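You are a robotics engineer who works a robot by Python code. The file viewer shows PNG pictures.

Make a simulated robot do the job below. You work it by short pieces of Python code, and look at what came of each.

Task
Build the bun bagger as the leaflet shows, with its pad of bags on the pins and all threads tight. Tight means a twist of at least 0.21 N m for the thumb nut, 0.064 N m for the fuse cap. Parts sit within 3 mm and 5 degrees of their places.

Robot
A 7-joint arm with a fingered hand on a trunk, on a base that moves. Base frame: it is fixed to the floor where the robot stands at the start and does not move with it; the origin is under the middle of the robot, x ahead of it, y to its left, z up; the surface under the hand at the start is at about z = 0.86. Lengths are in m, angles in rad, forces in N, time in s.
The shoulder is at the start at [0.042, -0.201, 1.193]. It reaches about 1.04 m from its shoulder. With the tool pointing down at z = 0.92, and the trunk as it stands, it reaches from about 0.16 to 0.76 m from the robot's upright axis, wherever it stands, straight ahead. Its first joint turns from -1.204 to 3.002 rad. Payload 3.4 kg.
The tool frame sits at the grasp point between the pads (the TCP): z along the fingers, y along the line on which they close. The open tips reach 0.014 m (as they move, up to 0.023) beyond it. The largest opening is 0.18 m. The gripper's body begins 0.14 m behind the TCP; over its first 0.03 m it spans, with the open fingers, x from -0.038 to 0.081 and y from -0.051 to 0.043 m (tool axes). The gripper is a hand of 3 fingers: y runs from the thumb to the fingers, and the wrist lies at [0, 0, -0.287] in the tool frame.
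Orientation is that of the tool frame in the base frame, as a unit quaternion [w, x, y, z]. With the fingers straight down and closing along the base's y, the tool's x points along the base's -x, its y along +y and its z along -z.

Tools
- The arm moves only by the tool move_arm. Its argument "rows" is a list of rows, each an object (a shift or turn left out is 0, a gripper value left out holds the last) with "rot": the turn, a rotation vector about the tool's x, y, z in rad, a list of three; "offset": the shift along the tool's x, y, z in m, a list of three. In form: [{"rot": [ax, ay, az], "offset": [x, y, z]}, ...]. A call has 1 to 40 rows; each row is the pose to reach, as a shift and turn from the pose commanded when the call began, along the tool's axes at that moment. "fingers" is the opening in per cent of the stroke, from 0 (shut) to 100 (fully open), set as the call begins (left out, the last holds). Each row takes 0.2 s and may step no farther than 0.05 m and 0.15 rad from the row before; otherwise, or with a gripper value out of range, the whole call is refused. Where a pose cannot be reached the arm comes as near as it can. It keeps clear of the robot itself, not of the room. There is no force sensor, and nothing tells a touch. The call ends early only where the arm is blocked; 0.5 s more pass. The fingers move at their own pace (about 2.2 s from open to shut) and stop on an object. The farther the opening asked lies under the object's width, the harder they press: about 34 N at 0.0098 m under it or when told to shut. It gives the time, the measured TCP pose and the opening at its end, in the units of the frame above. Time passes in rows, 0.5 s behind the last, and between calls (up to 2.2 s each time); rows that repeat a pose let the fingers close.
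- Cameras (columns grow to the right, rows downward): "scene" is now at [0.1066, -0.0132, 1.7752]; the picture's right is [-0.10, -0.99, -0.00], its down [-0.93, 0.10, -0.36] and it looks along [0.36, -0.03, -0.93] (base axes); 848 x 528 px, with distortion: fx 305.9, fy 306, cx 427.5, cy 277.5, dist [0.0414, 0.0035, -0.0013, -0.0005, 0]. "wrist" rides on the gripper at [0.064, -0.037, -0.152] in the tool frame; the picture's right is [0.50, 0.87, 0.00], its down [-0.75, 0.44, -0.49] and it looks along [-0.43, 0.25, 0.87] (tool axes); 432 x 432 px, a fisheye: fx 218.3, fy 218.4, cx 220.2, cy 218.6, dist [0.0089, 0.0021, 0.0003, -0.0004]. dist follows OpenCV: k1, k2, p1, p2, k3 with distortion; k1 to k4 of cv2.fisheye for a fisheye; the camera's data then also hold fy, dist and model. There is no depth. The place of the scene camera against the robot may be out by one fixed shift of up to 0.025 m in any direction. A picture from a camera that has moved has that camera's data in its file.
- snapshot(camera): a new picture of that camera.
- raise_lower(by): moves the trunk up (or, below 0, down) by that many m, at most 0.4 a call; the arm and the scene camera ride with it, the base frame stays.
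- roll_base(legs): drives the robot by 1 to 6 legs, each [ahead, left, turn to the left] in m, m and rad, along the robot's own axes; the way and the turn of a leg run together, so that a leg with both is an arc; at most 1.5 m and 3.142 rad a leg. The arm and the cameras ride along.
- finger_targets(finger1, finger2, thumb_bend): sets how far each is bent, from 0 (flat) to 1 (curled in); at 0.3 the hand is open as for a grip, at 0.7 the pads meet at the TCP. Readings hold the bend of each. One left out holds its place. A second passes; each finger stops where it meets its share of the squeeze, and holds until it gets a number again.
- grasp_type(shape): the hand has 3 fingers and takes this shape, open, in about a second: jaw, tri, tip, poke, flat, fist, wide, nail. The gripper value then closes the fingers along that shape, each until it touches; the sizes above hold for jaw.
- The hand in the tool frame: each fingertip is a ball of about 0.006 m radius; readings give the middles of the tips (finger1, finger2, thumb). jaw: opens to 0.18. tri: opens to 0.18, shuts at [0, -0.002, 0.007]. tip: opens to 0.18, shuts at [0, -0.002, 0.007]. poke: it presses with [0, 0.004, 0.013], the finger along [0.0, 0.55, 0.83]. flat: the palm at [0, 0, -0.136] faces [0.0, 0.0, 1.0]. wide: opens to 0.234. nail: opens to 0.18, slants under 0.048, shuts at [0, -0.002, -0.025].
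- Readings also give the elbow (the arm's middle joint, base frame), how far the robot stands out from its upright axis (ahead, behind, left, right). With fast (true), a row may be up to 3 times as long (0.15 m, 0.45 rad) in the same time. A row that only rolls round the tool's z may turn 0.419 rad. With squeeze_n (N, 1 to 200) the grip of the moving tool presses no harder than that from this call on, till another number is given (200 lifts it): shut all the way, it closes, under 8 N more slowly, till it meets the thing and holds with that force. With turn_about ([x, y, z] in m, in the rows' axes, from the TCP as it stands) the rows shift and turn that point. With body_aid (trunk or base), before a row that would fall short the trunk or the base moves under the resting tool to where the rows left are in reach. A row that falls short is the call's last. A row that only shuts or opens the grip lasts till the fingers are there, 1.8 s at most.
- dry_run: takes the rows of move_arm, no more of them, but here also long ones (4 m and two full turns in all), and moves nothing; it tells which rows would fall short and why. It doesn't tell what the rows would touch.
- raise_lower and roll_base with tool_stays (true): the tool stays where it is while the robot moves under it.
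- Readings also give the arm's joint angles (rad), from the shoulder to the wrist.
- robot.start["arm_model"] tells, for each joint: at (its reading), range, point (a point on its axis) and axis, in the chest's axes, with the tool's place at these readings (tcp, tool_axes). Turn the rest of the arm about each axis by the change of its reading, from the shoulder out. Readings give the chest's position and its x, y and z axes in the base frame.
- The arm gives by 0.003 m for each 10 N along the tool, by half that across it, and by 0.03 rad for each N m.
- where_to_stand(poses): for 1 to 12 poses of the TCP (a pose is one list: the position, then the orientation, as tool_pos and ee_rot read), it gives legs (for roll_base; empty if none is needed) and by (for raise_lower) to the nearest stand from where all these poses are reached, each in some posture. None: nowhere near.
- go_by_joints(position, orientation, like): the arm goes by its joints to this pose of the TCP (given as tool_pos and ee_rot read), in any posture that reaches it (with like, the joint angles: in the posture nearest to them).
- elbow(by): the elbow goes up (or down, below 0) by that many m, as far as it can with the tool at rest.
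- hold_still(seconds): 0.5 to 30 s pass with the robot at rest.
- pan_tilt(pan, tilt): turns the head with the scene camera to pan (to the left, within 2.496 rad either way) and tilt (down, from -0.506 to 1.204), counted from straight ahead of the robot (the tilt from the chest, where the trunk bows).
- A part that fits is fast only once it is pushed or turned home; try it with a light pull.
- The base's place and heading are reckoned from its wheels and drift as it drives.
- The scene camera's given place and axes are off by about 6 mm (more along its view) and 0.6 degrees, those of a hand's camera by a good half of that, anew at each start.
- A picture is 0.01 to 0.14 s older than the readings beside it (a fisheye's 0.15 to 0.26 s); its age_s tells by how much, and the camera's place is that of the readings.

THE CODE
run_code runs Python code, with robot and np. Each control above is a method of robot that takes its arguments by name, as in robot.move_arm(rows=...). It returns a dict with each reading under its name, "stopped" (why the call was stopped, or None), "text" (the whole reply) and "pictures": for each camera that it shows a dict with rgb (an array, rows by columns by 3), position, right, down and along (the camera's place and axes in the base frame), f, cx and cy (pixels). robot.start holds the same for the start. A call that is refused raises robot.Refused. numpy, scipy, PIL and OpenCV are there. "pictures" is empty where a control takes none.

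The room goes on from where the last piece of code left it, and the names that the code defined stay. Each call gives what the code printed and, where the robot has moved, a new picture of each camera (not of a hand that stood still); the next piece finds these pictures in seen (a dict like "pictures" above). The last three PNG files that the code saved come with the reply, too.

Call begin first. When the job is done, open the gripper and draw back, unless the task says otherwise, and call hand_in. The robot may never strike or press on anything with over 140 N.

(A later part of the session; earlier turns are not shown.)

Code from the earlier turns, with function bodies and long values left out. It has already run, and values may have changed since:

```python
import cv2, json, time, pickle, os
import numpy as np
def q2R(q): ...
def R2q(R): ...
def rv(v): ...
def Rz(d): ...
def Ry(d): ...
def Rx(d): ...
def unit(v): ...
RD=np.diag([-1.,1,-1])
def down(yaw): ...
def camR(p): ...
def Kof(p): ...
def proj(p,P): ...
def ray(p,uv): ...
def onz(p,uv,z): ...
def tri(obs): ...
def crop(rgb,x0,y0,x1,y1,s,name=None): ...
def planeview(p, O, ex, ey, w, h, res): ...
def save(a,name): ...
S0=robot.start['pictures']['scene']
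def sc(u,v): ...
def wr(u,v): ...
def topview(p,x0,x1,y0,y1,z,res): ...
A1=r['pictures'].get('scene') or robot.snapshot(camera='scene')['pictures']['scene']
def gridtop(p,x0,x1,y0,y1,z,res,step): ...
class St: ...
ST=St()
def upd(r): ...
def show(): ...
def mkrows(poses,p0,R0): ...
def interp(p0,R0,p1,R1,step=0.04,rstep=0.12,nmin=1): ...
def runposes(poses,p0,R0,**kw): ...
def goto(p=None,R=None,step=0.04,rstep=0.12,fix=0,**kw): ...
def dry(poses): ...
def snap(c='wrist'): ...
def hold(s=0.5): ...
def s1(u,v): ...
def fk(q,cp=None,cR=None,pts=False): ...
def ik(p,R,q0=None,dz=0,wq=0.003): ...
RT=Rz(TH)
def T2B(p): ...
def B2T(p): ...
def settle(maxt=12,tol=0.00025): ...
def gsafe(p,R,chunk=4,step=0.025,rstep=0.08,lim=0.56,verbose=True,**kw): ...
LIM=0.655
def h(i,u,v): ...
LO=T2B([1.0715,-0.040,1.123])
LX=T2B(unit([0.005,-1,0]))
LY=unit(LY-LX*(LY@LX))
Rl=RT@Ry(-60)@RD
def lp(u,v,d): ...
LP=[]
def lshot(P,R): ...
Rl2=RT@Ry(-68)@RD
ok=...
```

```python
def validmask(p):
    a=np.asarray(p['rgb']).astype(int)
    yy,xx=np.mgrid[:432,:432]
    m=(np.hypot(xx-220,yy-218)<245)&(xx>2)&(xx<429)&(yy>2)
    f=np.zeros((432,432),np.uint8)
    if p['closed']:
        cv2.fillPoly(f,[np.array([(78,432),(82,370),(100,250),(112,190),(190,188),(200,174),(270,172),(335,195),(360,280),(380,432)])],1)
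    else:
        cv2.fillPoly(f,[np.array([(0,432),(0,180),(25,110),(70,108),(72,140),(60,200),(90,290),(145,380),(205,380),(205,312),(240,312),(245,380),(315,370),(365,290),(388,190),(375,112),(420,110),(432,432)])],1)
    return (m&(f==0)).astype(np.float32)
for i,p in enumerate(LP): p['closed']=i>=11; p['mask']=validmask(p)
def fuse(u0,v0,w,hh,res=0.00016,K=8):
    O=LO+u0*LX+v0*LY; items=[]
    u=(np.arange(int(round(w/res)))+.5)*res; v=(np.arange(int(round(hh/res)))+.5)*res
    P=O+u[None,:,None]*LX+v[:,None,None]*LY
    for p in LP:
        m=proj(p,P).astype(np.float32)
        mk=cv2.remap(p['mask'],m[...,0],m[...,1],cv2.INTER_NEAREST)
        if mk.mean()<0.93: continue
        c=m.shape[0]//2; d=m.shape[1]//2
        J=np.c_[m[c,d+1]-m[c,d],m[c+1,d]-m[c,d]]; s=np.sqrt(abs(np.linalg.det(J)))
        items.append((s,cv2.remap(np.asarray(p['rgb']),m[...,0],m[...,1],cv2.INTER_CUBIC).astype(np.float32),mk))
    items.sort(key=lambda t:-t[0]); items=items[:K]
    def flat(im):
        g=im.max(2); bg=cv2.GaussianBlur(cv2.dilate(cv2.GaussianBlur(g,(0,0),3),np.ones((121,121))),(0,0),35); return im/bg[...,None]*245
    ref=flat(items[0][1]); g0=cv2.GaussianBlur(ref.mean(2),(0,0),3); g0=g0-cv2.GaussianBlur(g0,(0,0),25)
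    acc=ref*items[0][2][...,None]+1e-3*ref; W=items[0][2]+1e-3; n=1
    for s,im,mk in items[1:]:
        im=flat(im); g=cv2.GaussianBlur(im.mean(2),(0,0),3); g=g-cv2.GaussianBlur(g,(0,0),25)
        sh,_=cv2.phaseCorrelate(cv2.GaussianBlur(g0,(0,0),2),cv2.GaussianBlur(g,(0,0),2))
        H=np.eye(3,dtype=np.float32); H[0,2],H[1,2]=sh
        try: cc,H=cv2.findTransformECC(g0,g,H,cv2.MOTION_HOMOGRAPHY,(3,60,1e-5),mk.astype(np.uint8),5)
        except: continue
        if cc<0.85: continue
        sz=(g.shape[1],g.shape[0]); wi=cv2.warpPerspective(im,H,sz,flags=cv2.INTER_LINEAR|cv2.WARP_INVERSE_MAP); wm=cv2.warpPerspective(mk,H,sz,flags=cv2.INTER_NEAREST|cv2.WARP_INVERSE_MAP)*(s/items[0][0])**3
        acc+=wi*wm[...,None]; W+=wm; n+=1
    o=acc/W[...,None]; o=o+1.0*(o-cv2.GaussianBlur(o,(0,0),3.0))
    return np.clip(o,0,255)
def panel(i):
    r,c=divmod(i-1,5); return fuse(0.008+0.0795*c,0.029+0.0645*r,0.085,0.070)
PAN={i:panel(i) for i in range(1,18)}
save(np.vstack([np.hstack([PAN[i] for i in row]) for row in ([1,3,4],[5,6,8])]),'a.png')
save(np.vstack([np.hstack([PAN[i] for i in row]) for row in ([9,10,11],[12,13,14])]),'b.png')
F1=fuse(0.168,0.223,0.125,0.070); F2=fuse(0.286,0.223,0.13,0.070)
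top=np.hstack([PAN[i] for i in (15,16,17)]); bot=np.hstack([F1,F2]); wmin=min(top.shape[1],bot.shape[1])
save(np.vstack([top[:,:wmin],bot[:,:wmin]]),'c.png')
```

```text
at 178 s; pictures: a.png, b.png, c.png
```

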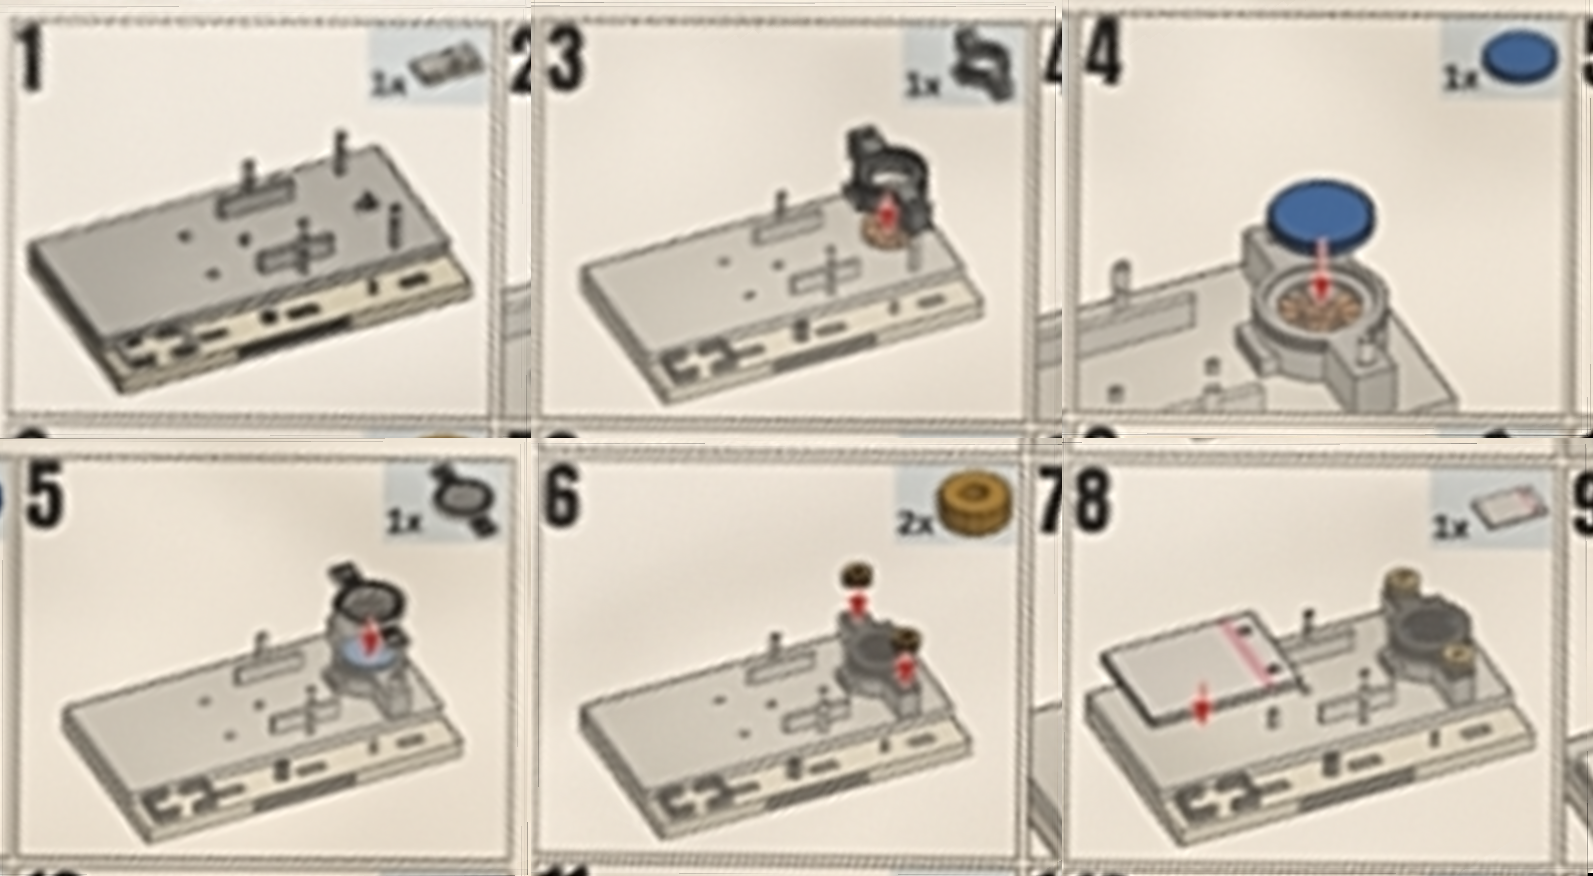

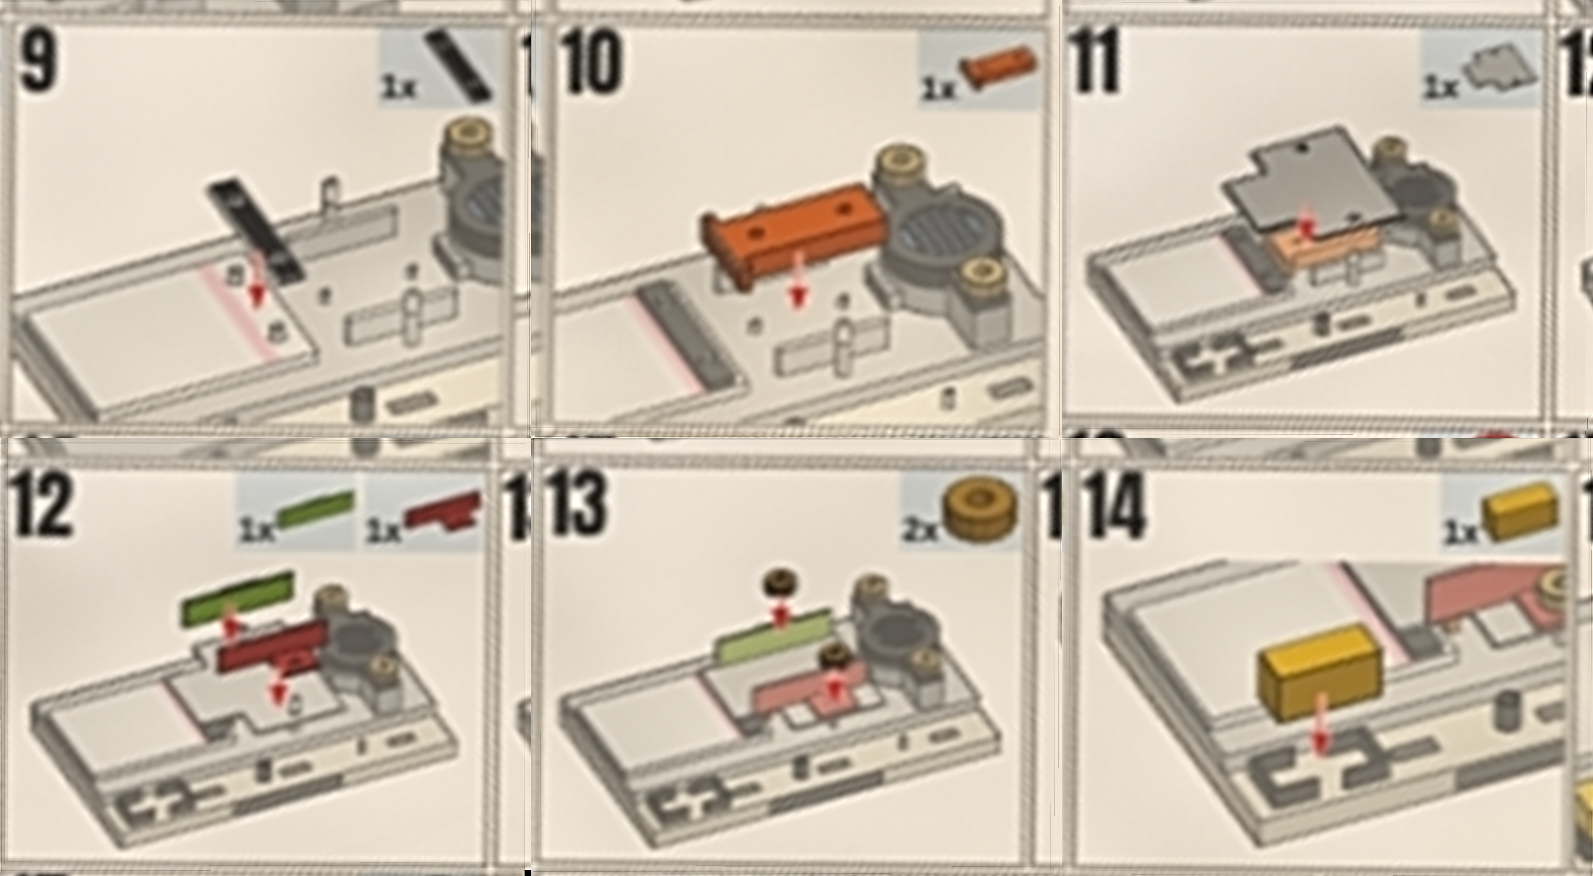

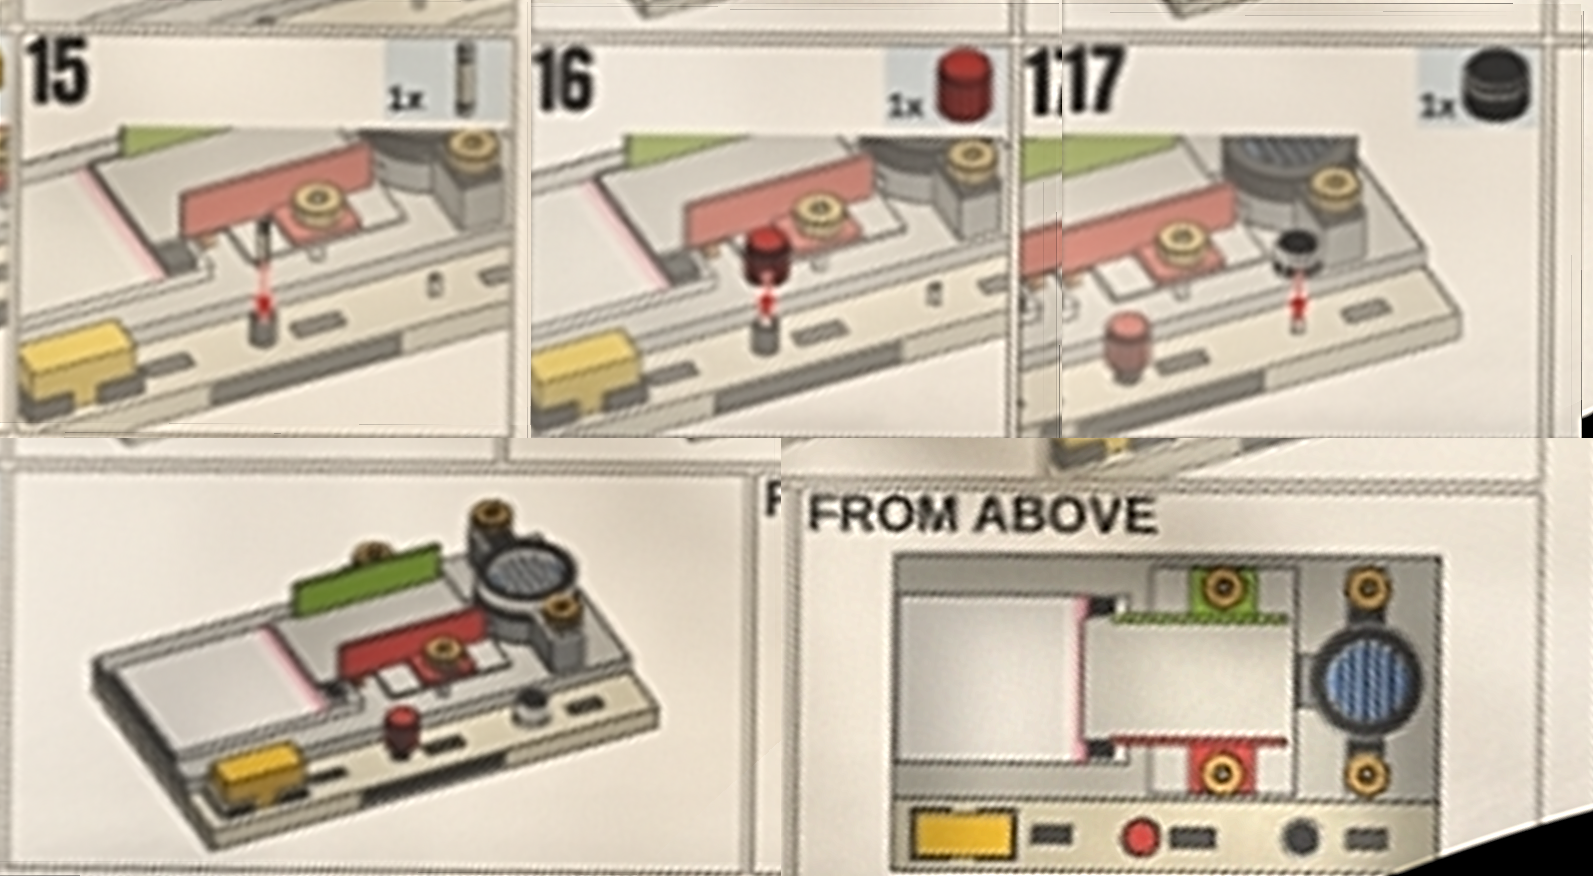

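```python
for i,im in PAN.items(): save(im,'/workdir/panel%d.png'%i)
save(F1,'/workdir/final1.png'); save(F2,'/workdir/final2.png')
gsafe(T2B([0.85,-0.2,1.15]),RT@Ry(-45)@RD,lim=LIM,verbose=False)
gsafe(T2B([0.72,-0.15,1.10]),RT@Rz(60)@RD,lim=LIM,verbose=True)
settle()
def tipsview(s=5,box=(130,130,320,270)):
    p=snap(); im=crop(p,*box,s).copy()
    for t in ST.r['fingertips']:
        P=ST.p+ST.R@np.array(t); uv=(proj(p,P)+.5-box[:2])*s; rad=0.006/np.linalg.norm(P-p['position'])*218*s
        cv2.circle(im,tuple(uv.astype(int)),int(rad),(255,0,0),1)
    cv2.putText(im,ST.r['shape']+' %.4f'%ST.r['width'],(5,20),0,0.7,(255,255,0),2)
    return im
def grip(f,n=2,**kw):
    return upd(robot.move_arm(rows=[{'offset':[0,0,0],'rot':[0,0,0]}]*n,fingers=float(f),**kw))
ims=[]
for sh in ['jaw','tip','nail']:
    upd(robot.grasp_type(shape=sh)); row=[]
    for f in [25,12,0]:
        grip(f); hold(1.0); print(sh,f,ST.r['width'],ST.r['bend'],ST.r['fingertips']); row.append(tipsview(3,(110,120,330,280)))
    ims.append(np.hstack(row))
save(np.vstack(ims),'a.png')
```

```text
[ 0.8202 -0.1872  1.1374] [ 0.4004 -0.4177  1.2451] 0.625 [ 1.794  1.166 -1.279  1.735 -1.7    1.438  1.868] 0.0054
[ 0.7883 -0.176   1.1252] [ 0.4177 -0.4043  1.246 ] 0.616 [ 1.803  1.117 -1.288  1.663 -1.583  1.587  1.599] 0.0054
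[ 0.7583 -0.1631  1.1136] [ 0.4375 -0.3878  1.2544] 0.601 [ 1.813  1.044 -1.311  1.6   -1.513  1.749  1.384] 0.0052
[ 0.726  -0.1531  1.1017] [ 0.4617 -0.3729  1.2653] 0.582 [ 1.796  0.965 -1.353  1.559 -1.478  1.885  1.192] 0.0049
[ 0.7188 -0.1503  1.0994] [ 0.4638 -0.3672  1.2616] 0.577 [ 1.794  0.944 -1.363  1.552 -1.471  1.92   1.152] 0.0049
jaw 25 0.0456 [0.6, 0.6, 0.6] [[0.025, 0.0141, 0.007], [-0.0247, 0.0136, 0.0068], [0.0015, -0.0291, 0.0067]]
jaw 12 0.0206 [0.65, 0.66, 0.66] [[0.0149, 0.0079, 0.0068], [-0.0153, 0.007, 0.0066], [0.0006, -0.0171, 0.0076]]
jaw 0 0.0001 [0.7, 0.7, 0.73] [[0.0042, 0.0037, 0.0072], [-0.002, 0.0057, 0.0078], [0.0005, 0.0009, 0.0044]]
tip 25 0.0446 [0.6, 0.6, 0.6] [[0.025, 0.0148, 0.0069], [-0.0254, 0.0144, 0.0072], [-0.0003, -0.0297, 0.0073]]
tip 12 0.0215 [0.65, 0.65, 0.65] [[0.015, 0.0084, 0.0062], [-0.0156, 0.0093, 0.0064], [0.001, -0.0168, 0.0069]]
tip 0 0.0 [0.7, 0.7, 0.74] [[0.0037, 0.0044, 0.0061], [-0.0015, 0.0052, 0.0077], [-0.0003, 0.0011, 0.004]]
nail 25 0.0445 [0.65, 0.65, 0.48] [[0.0254, 0.0139, -0.0246], [-0.0254, 0.0148, -0.0253], [-0.0004, -0.03, -0.0253]]
nail 12 0.0209 [0.71, 0.71, 0.48] [[0.0137, 0.0084, -0.0249], [-0.0141, 0.0081, -0.0251], [0.0005, -0.0171, -0.0248]]
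nail 0 0.0 [0.75, 0.75, 0.51] [[0.0043, 0.0042, -0.0262], [-0.0042, 0.0028, -0.0261], [0.0003, -0.0013, -0.0273]]
at 220 s; pictures: scene, wrist, final1.png, final2.png, a.png
```

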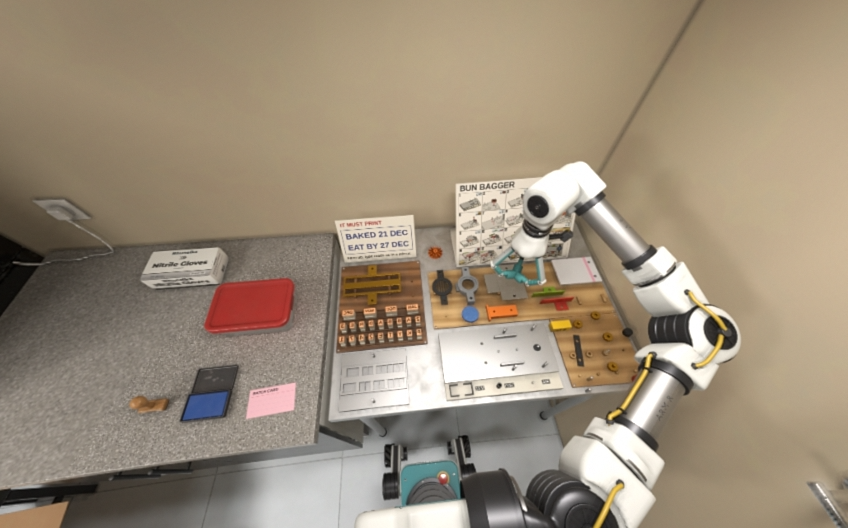

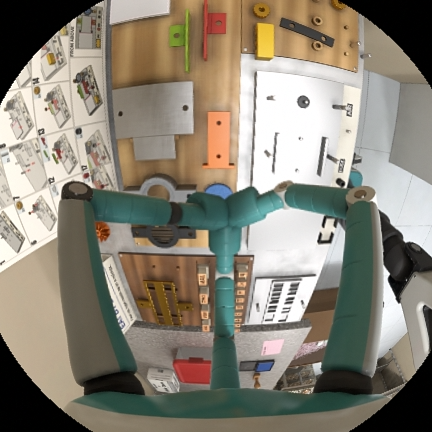

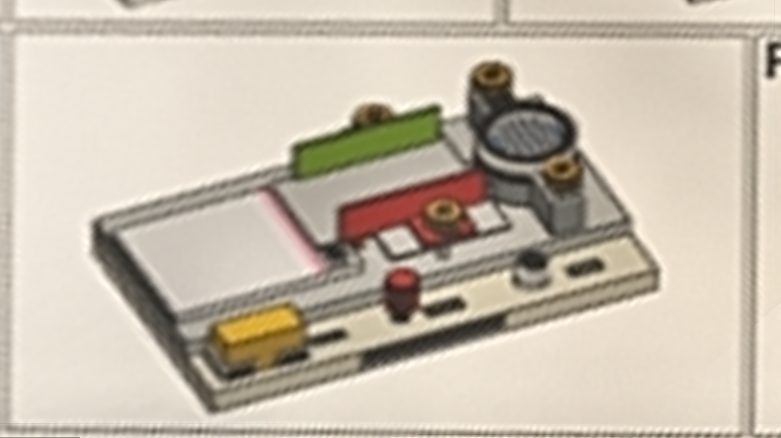

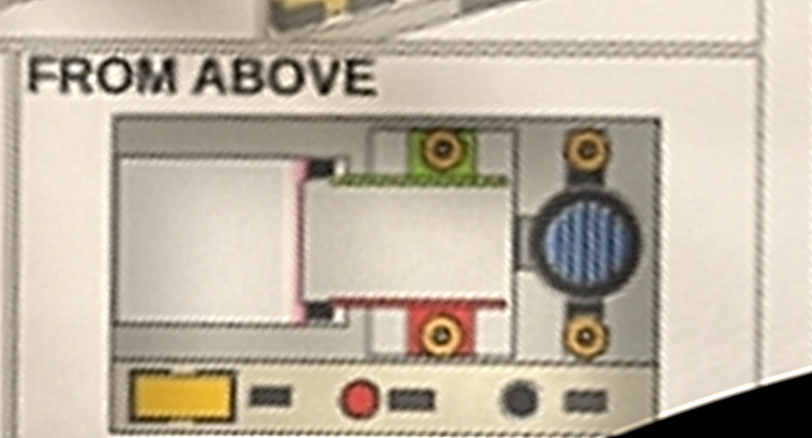

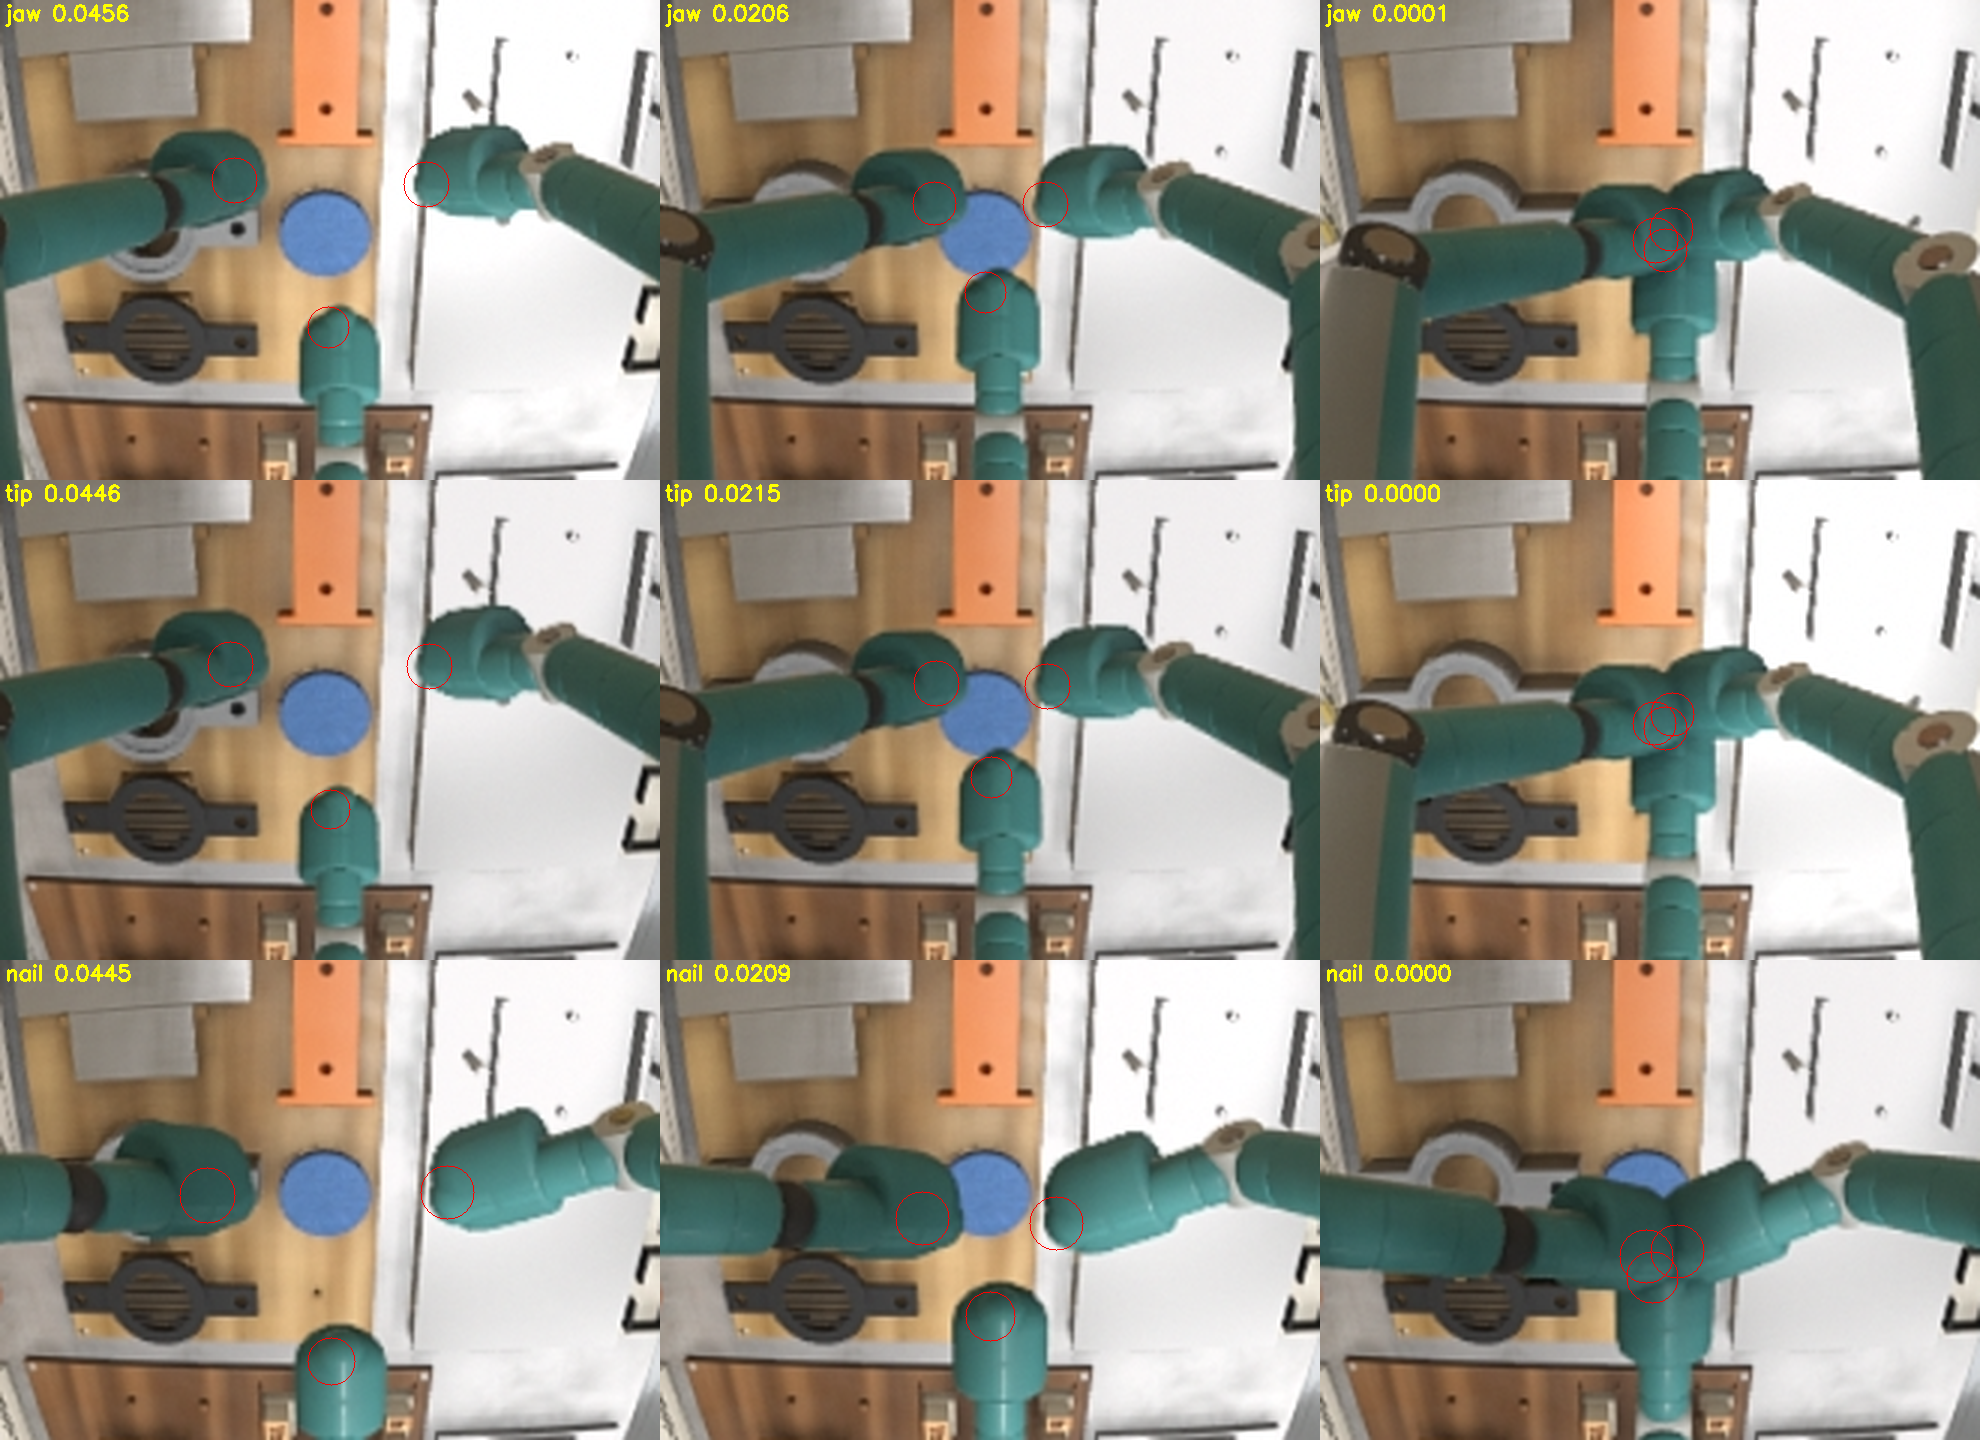

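```python
upd(robot.grasp_type(shape='jaw')); grip(20)
hc=snap('scene')['position']; print(B2T(hc))
ph=T2B(B2T(hc)+[0.17,-0.02,-0.22])
vd=unit(ph-hc); zt=T2B([0,1,0]); zt=unit(zt-vd*(zt@vd))
for sgn in (1,-1):
    xt=-sgn*vd; Rh=np.c_[xt,np.cross(zt,xt),zt]
    q,e=ik(ph,Rh); print(sgn,q,e,B2T(fk(q,pts=True)[2][3:]))
    print(dry([(T2B([0.65,-0.05,1.35]),RT@Rz(75)@Ry(-45)@Rz(-75)@Rz(75)@RD),(ph,Rh)]))
```

```text
[0.2973 0.1108 1.8139]
1 [ 2.9571  1.1547 -2.1752  2.0213  0.3179  0.8164  2.992 ] 0.02573830039947076 [[ 0.2803 -0.4157  1.3858]
 [ 0.3636 -0.3589  1.4473]
 [ 0.4791 -0.191   1.5929]
 [ 0.4788 -0.1359  1.5922]]
would fall short: row 2 (row 2: joint 1, 7 at its end (1 is at the shoulder); short by 0.016 m and 0.122 rad; another posture of the arm reaches the last pose; with body_aid the robot looks for a place from which the rows are in reach)
fingertips at the last pose, as now bent (base frame): [[0.447, 0.163, 1.615], [0.472, 0.164, 1.582], [0.431, 0.16, 1.577]]
-1 [ 1.742   0.7256 -0.3626  1.7923 -0.9076  1.2145  0.973 ] 5.1272269824698134e-05 [[ 0.5108 -0.3227  1.2801]
 [ 0.5303 -0.2959  1.3935]
 [ 0.4546 -0.1957  1.6102]
 [ 0.4571 -0.1408  1.6071]]
every row is in reach
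fingertips at the last pose, as now bent (base frame): [[0.454, 0.161, 1.568], [0.428, 0.161, 1.601], [0.469, 0.165, 1.606]]
at 223 s; pictures: scene, wrist
```

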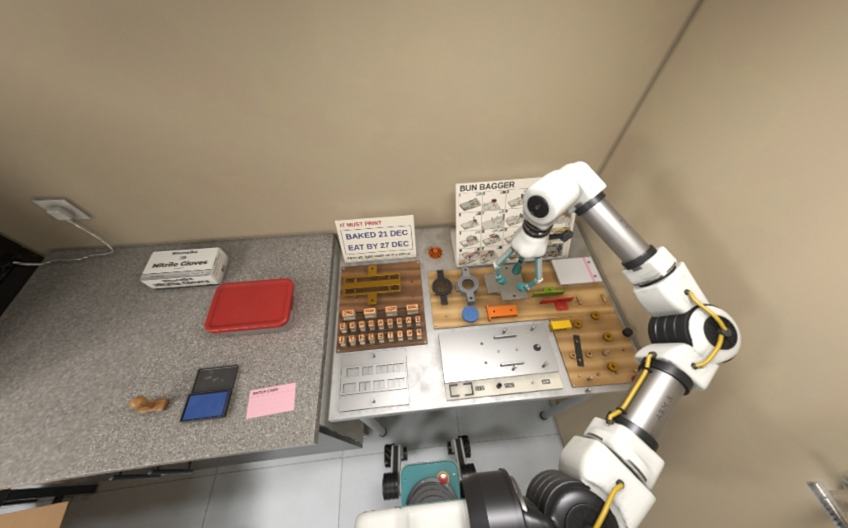

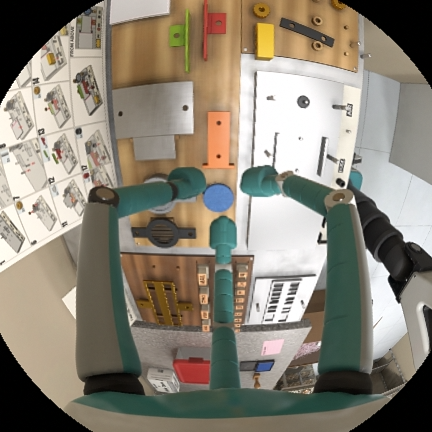

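```python
ok=gsafe(T2B([0.65,-0.05,1.35]),RT@Rz(75)@Ry(-45)@RD,lim=LIM,verbose=False)
ok=ok and gsafe(ph,Rh,lim=LIM,verbose=False); print(ok); upd(robot.pan_tilt(pan=0,tilt=0.85)); settle(); show()
def sideview():
    p=snap('scene'); res=0.0002
    O=ST.p+ST.R@np.array([0,-0.075,0.035]); ex_=ST.R[:,1]; ey_=-ST.R[:,2]
    im=planeview(p,O,ex_,ey_,0.13,0.11,res).copy()
    for t in ST.r['fingertips'][2:]:
        cv2.circle(im,(int((t[1]+0.075)/res),int((0.035-t[2])/res)),30,(255,0,0),1)
    cv2.putText(im,ST.r['shape']+' %.4f'%ST.r['width'],(5,20),0,0.7,(255,255,0),2)
    return im[::-1]
ims=[]
for sh in ['jaw','nail']:
    upd(robot.grasp_type(shape=sh)); row=[]
    for f in [45,20,5]:
        grip(f); hold(1.0); row.append(sideview())
    ims.append(np.hstack(row))
save(np.vstack(ims),'a.png')
```

```text
True
p [0.4505 0.1484 1.5927] z [-0.09   0.994 -0.055] y [-0.788 -0.105 -0.607] w 0.035 q [ 1.883  0.955 -0.684  1.847 -0.635  1.012  0.78 ] elb [0.4903, -0.3133, 1.3008] trunk [-0.323, 0.219] t 236.6
at 254 s; pictures: scene, wrist, a.png
```

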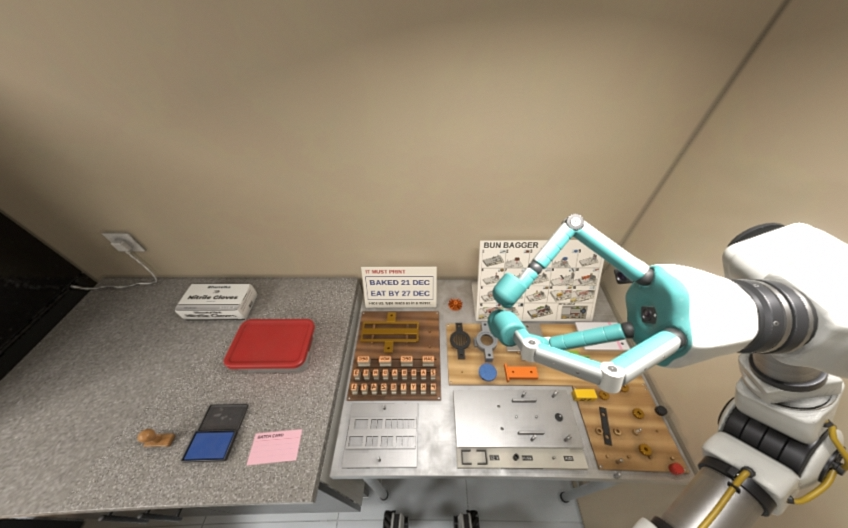

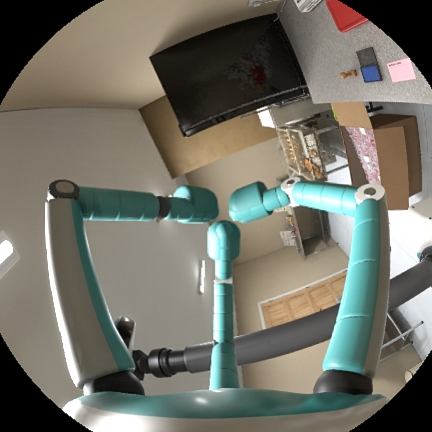

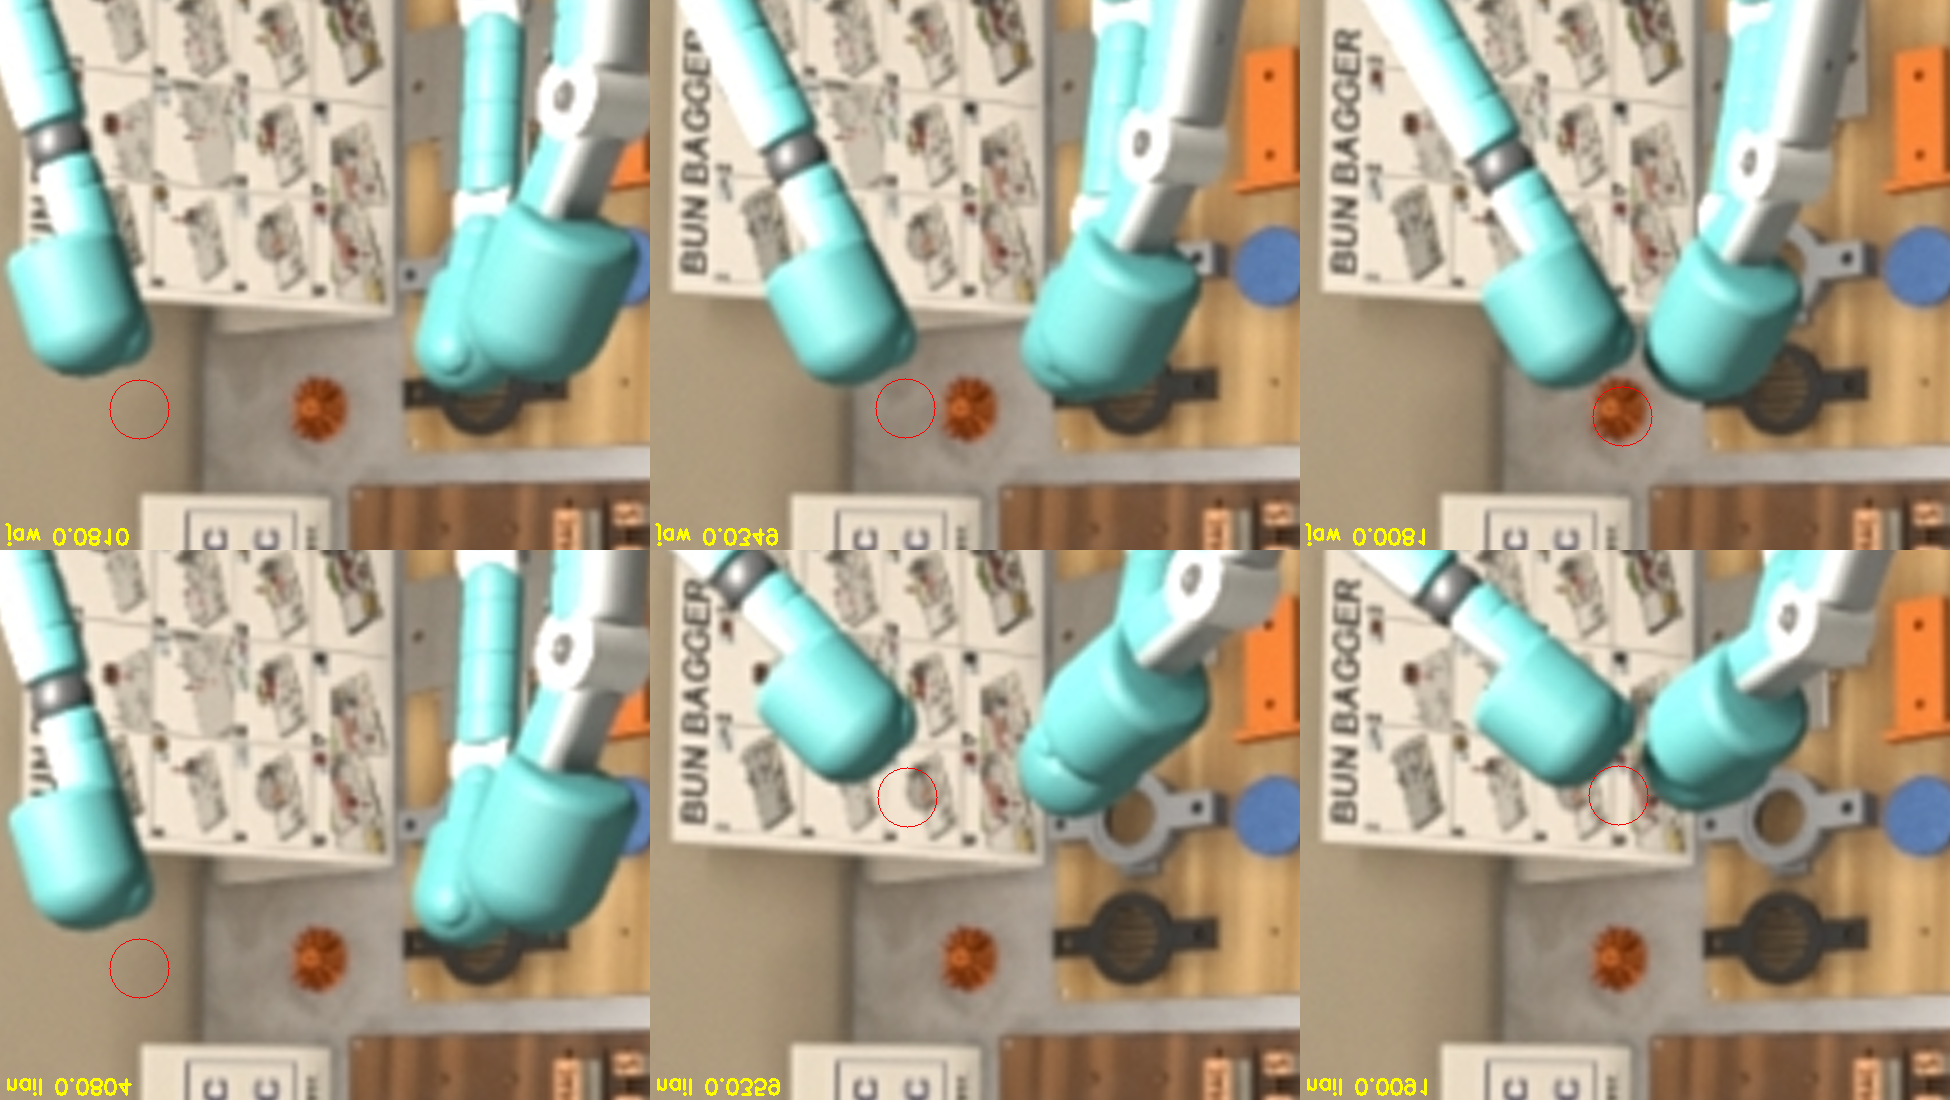

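```python
upd(robot.grasp_type(shape='jaw'))
Sfull=snap('scene')
ok=gsafe(T2B([0.65,-0.05,1.35]),RT@Rz(75)@Ry(-45)@RD,lim=LIM,verbose=False)
ok=ok and gsafe(T2B([0.70,-0.10,1.08]),RT@Rz(60)@RD,lim=LIM,verbose=False)
upd(robot.pan_tilt(pan=-0.35,tilt=1.1))
V=[]
def shot(x,y,z,yaw,tilt=0):
    # tilt>0 leans the tool so that the camera looks more nearly straight down
    R=RT@Rz(yaw)@RD@rv(np.radians(tilt)*unit([0.5,0.866,0]))
    ok=gsafe(T2B([x,y,z]),R,lim=LIM,verbose=False,chunk=6,rstep=0.12); settle(); p=snap(); p['q']=ST.q.copy(); p['tips']=np.array(ST.r['fingertips']); V.append(p)
    e=np.linalg.norm(T2B([x,y,z])-ST.p)
    if e>0.004 or not ok: print('short',x,y,z,yaw,e,ok,ST.q)
    return ok
for a in [(0.80,-0.02,1.02,60),(0.80,-0.2,1.02,60),(0.78,-0.36,1.02,60),(0.62,-0.38,1.02,60),(0.58,-0.2,1.02,60),(0.58,-0.02,1.02,60),(0.60,-0.05,1.02,150),(0.58,-0.25,1.02,150),(0.58,-0.40,1.02,150),(0.76,-0.38,1.02,150),(0.78,-0.22,1.02,150),(0.78,-0.02,1.02,150)]:
    if not shot(*a): break
show(); print(len(V))
```

```text
halt
short 0.62 -0.38 1.02 60 0.0013479740021901478 False [ 1.693  1.497 -1.4    1.635 -1.557  1.808  0.654]
p [ 0.6659 -0.2945  1.0193] z [-0.001  0.002 -1.   ] y [-0.926  0.377  0.002] w 0.1777 q [ 1.693  1.497 -1.4    1.635 -1.557  1.808  0.654] elb [0.3354, -0.4116, 1.2249] trunk [-0.323, 0.219] t 284.1
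4
at 284 s; pictures: scene, wrist
```

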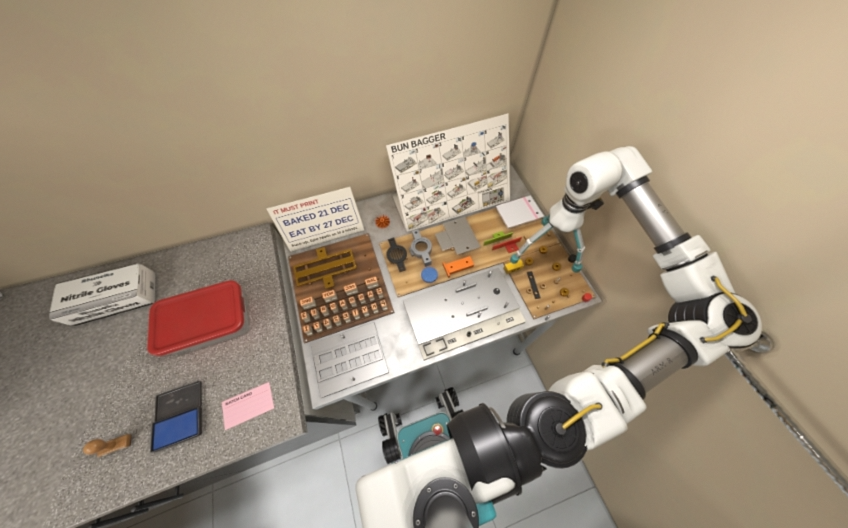

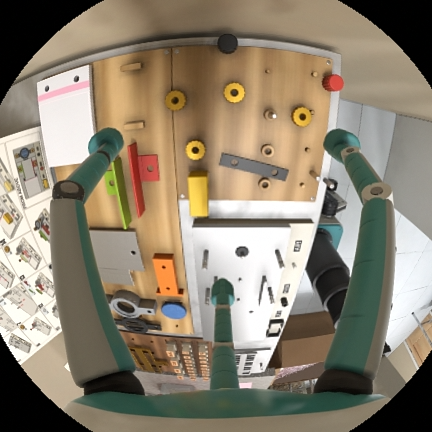

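```python
S=seen['scene']; print(ST.r['stands out'],B2T(ST.r['elbow']))
save(np.hstack([crop(S0,620,220,780,380,4),crop(S,690,290,850,450,4),crop(A1,420,230,580,390,4)]),'a.png')
X,e=tri([(S0,(678,268)),(S,(763,343)),(A1,(480,277))]); print(B2T(X),e)
crop(V[3],0,0,432,432,3.5,'b.png')
```

```text
[0.528, 0.286, 0.268, 0.656] [ 0.2772 -0.4528  1.2249]
[ 0.2153 -0.5527  1.2113] [2.18, 1.28, 1.29]
at 284 s; pictures: a.png, b.png
```

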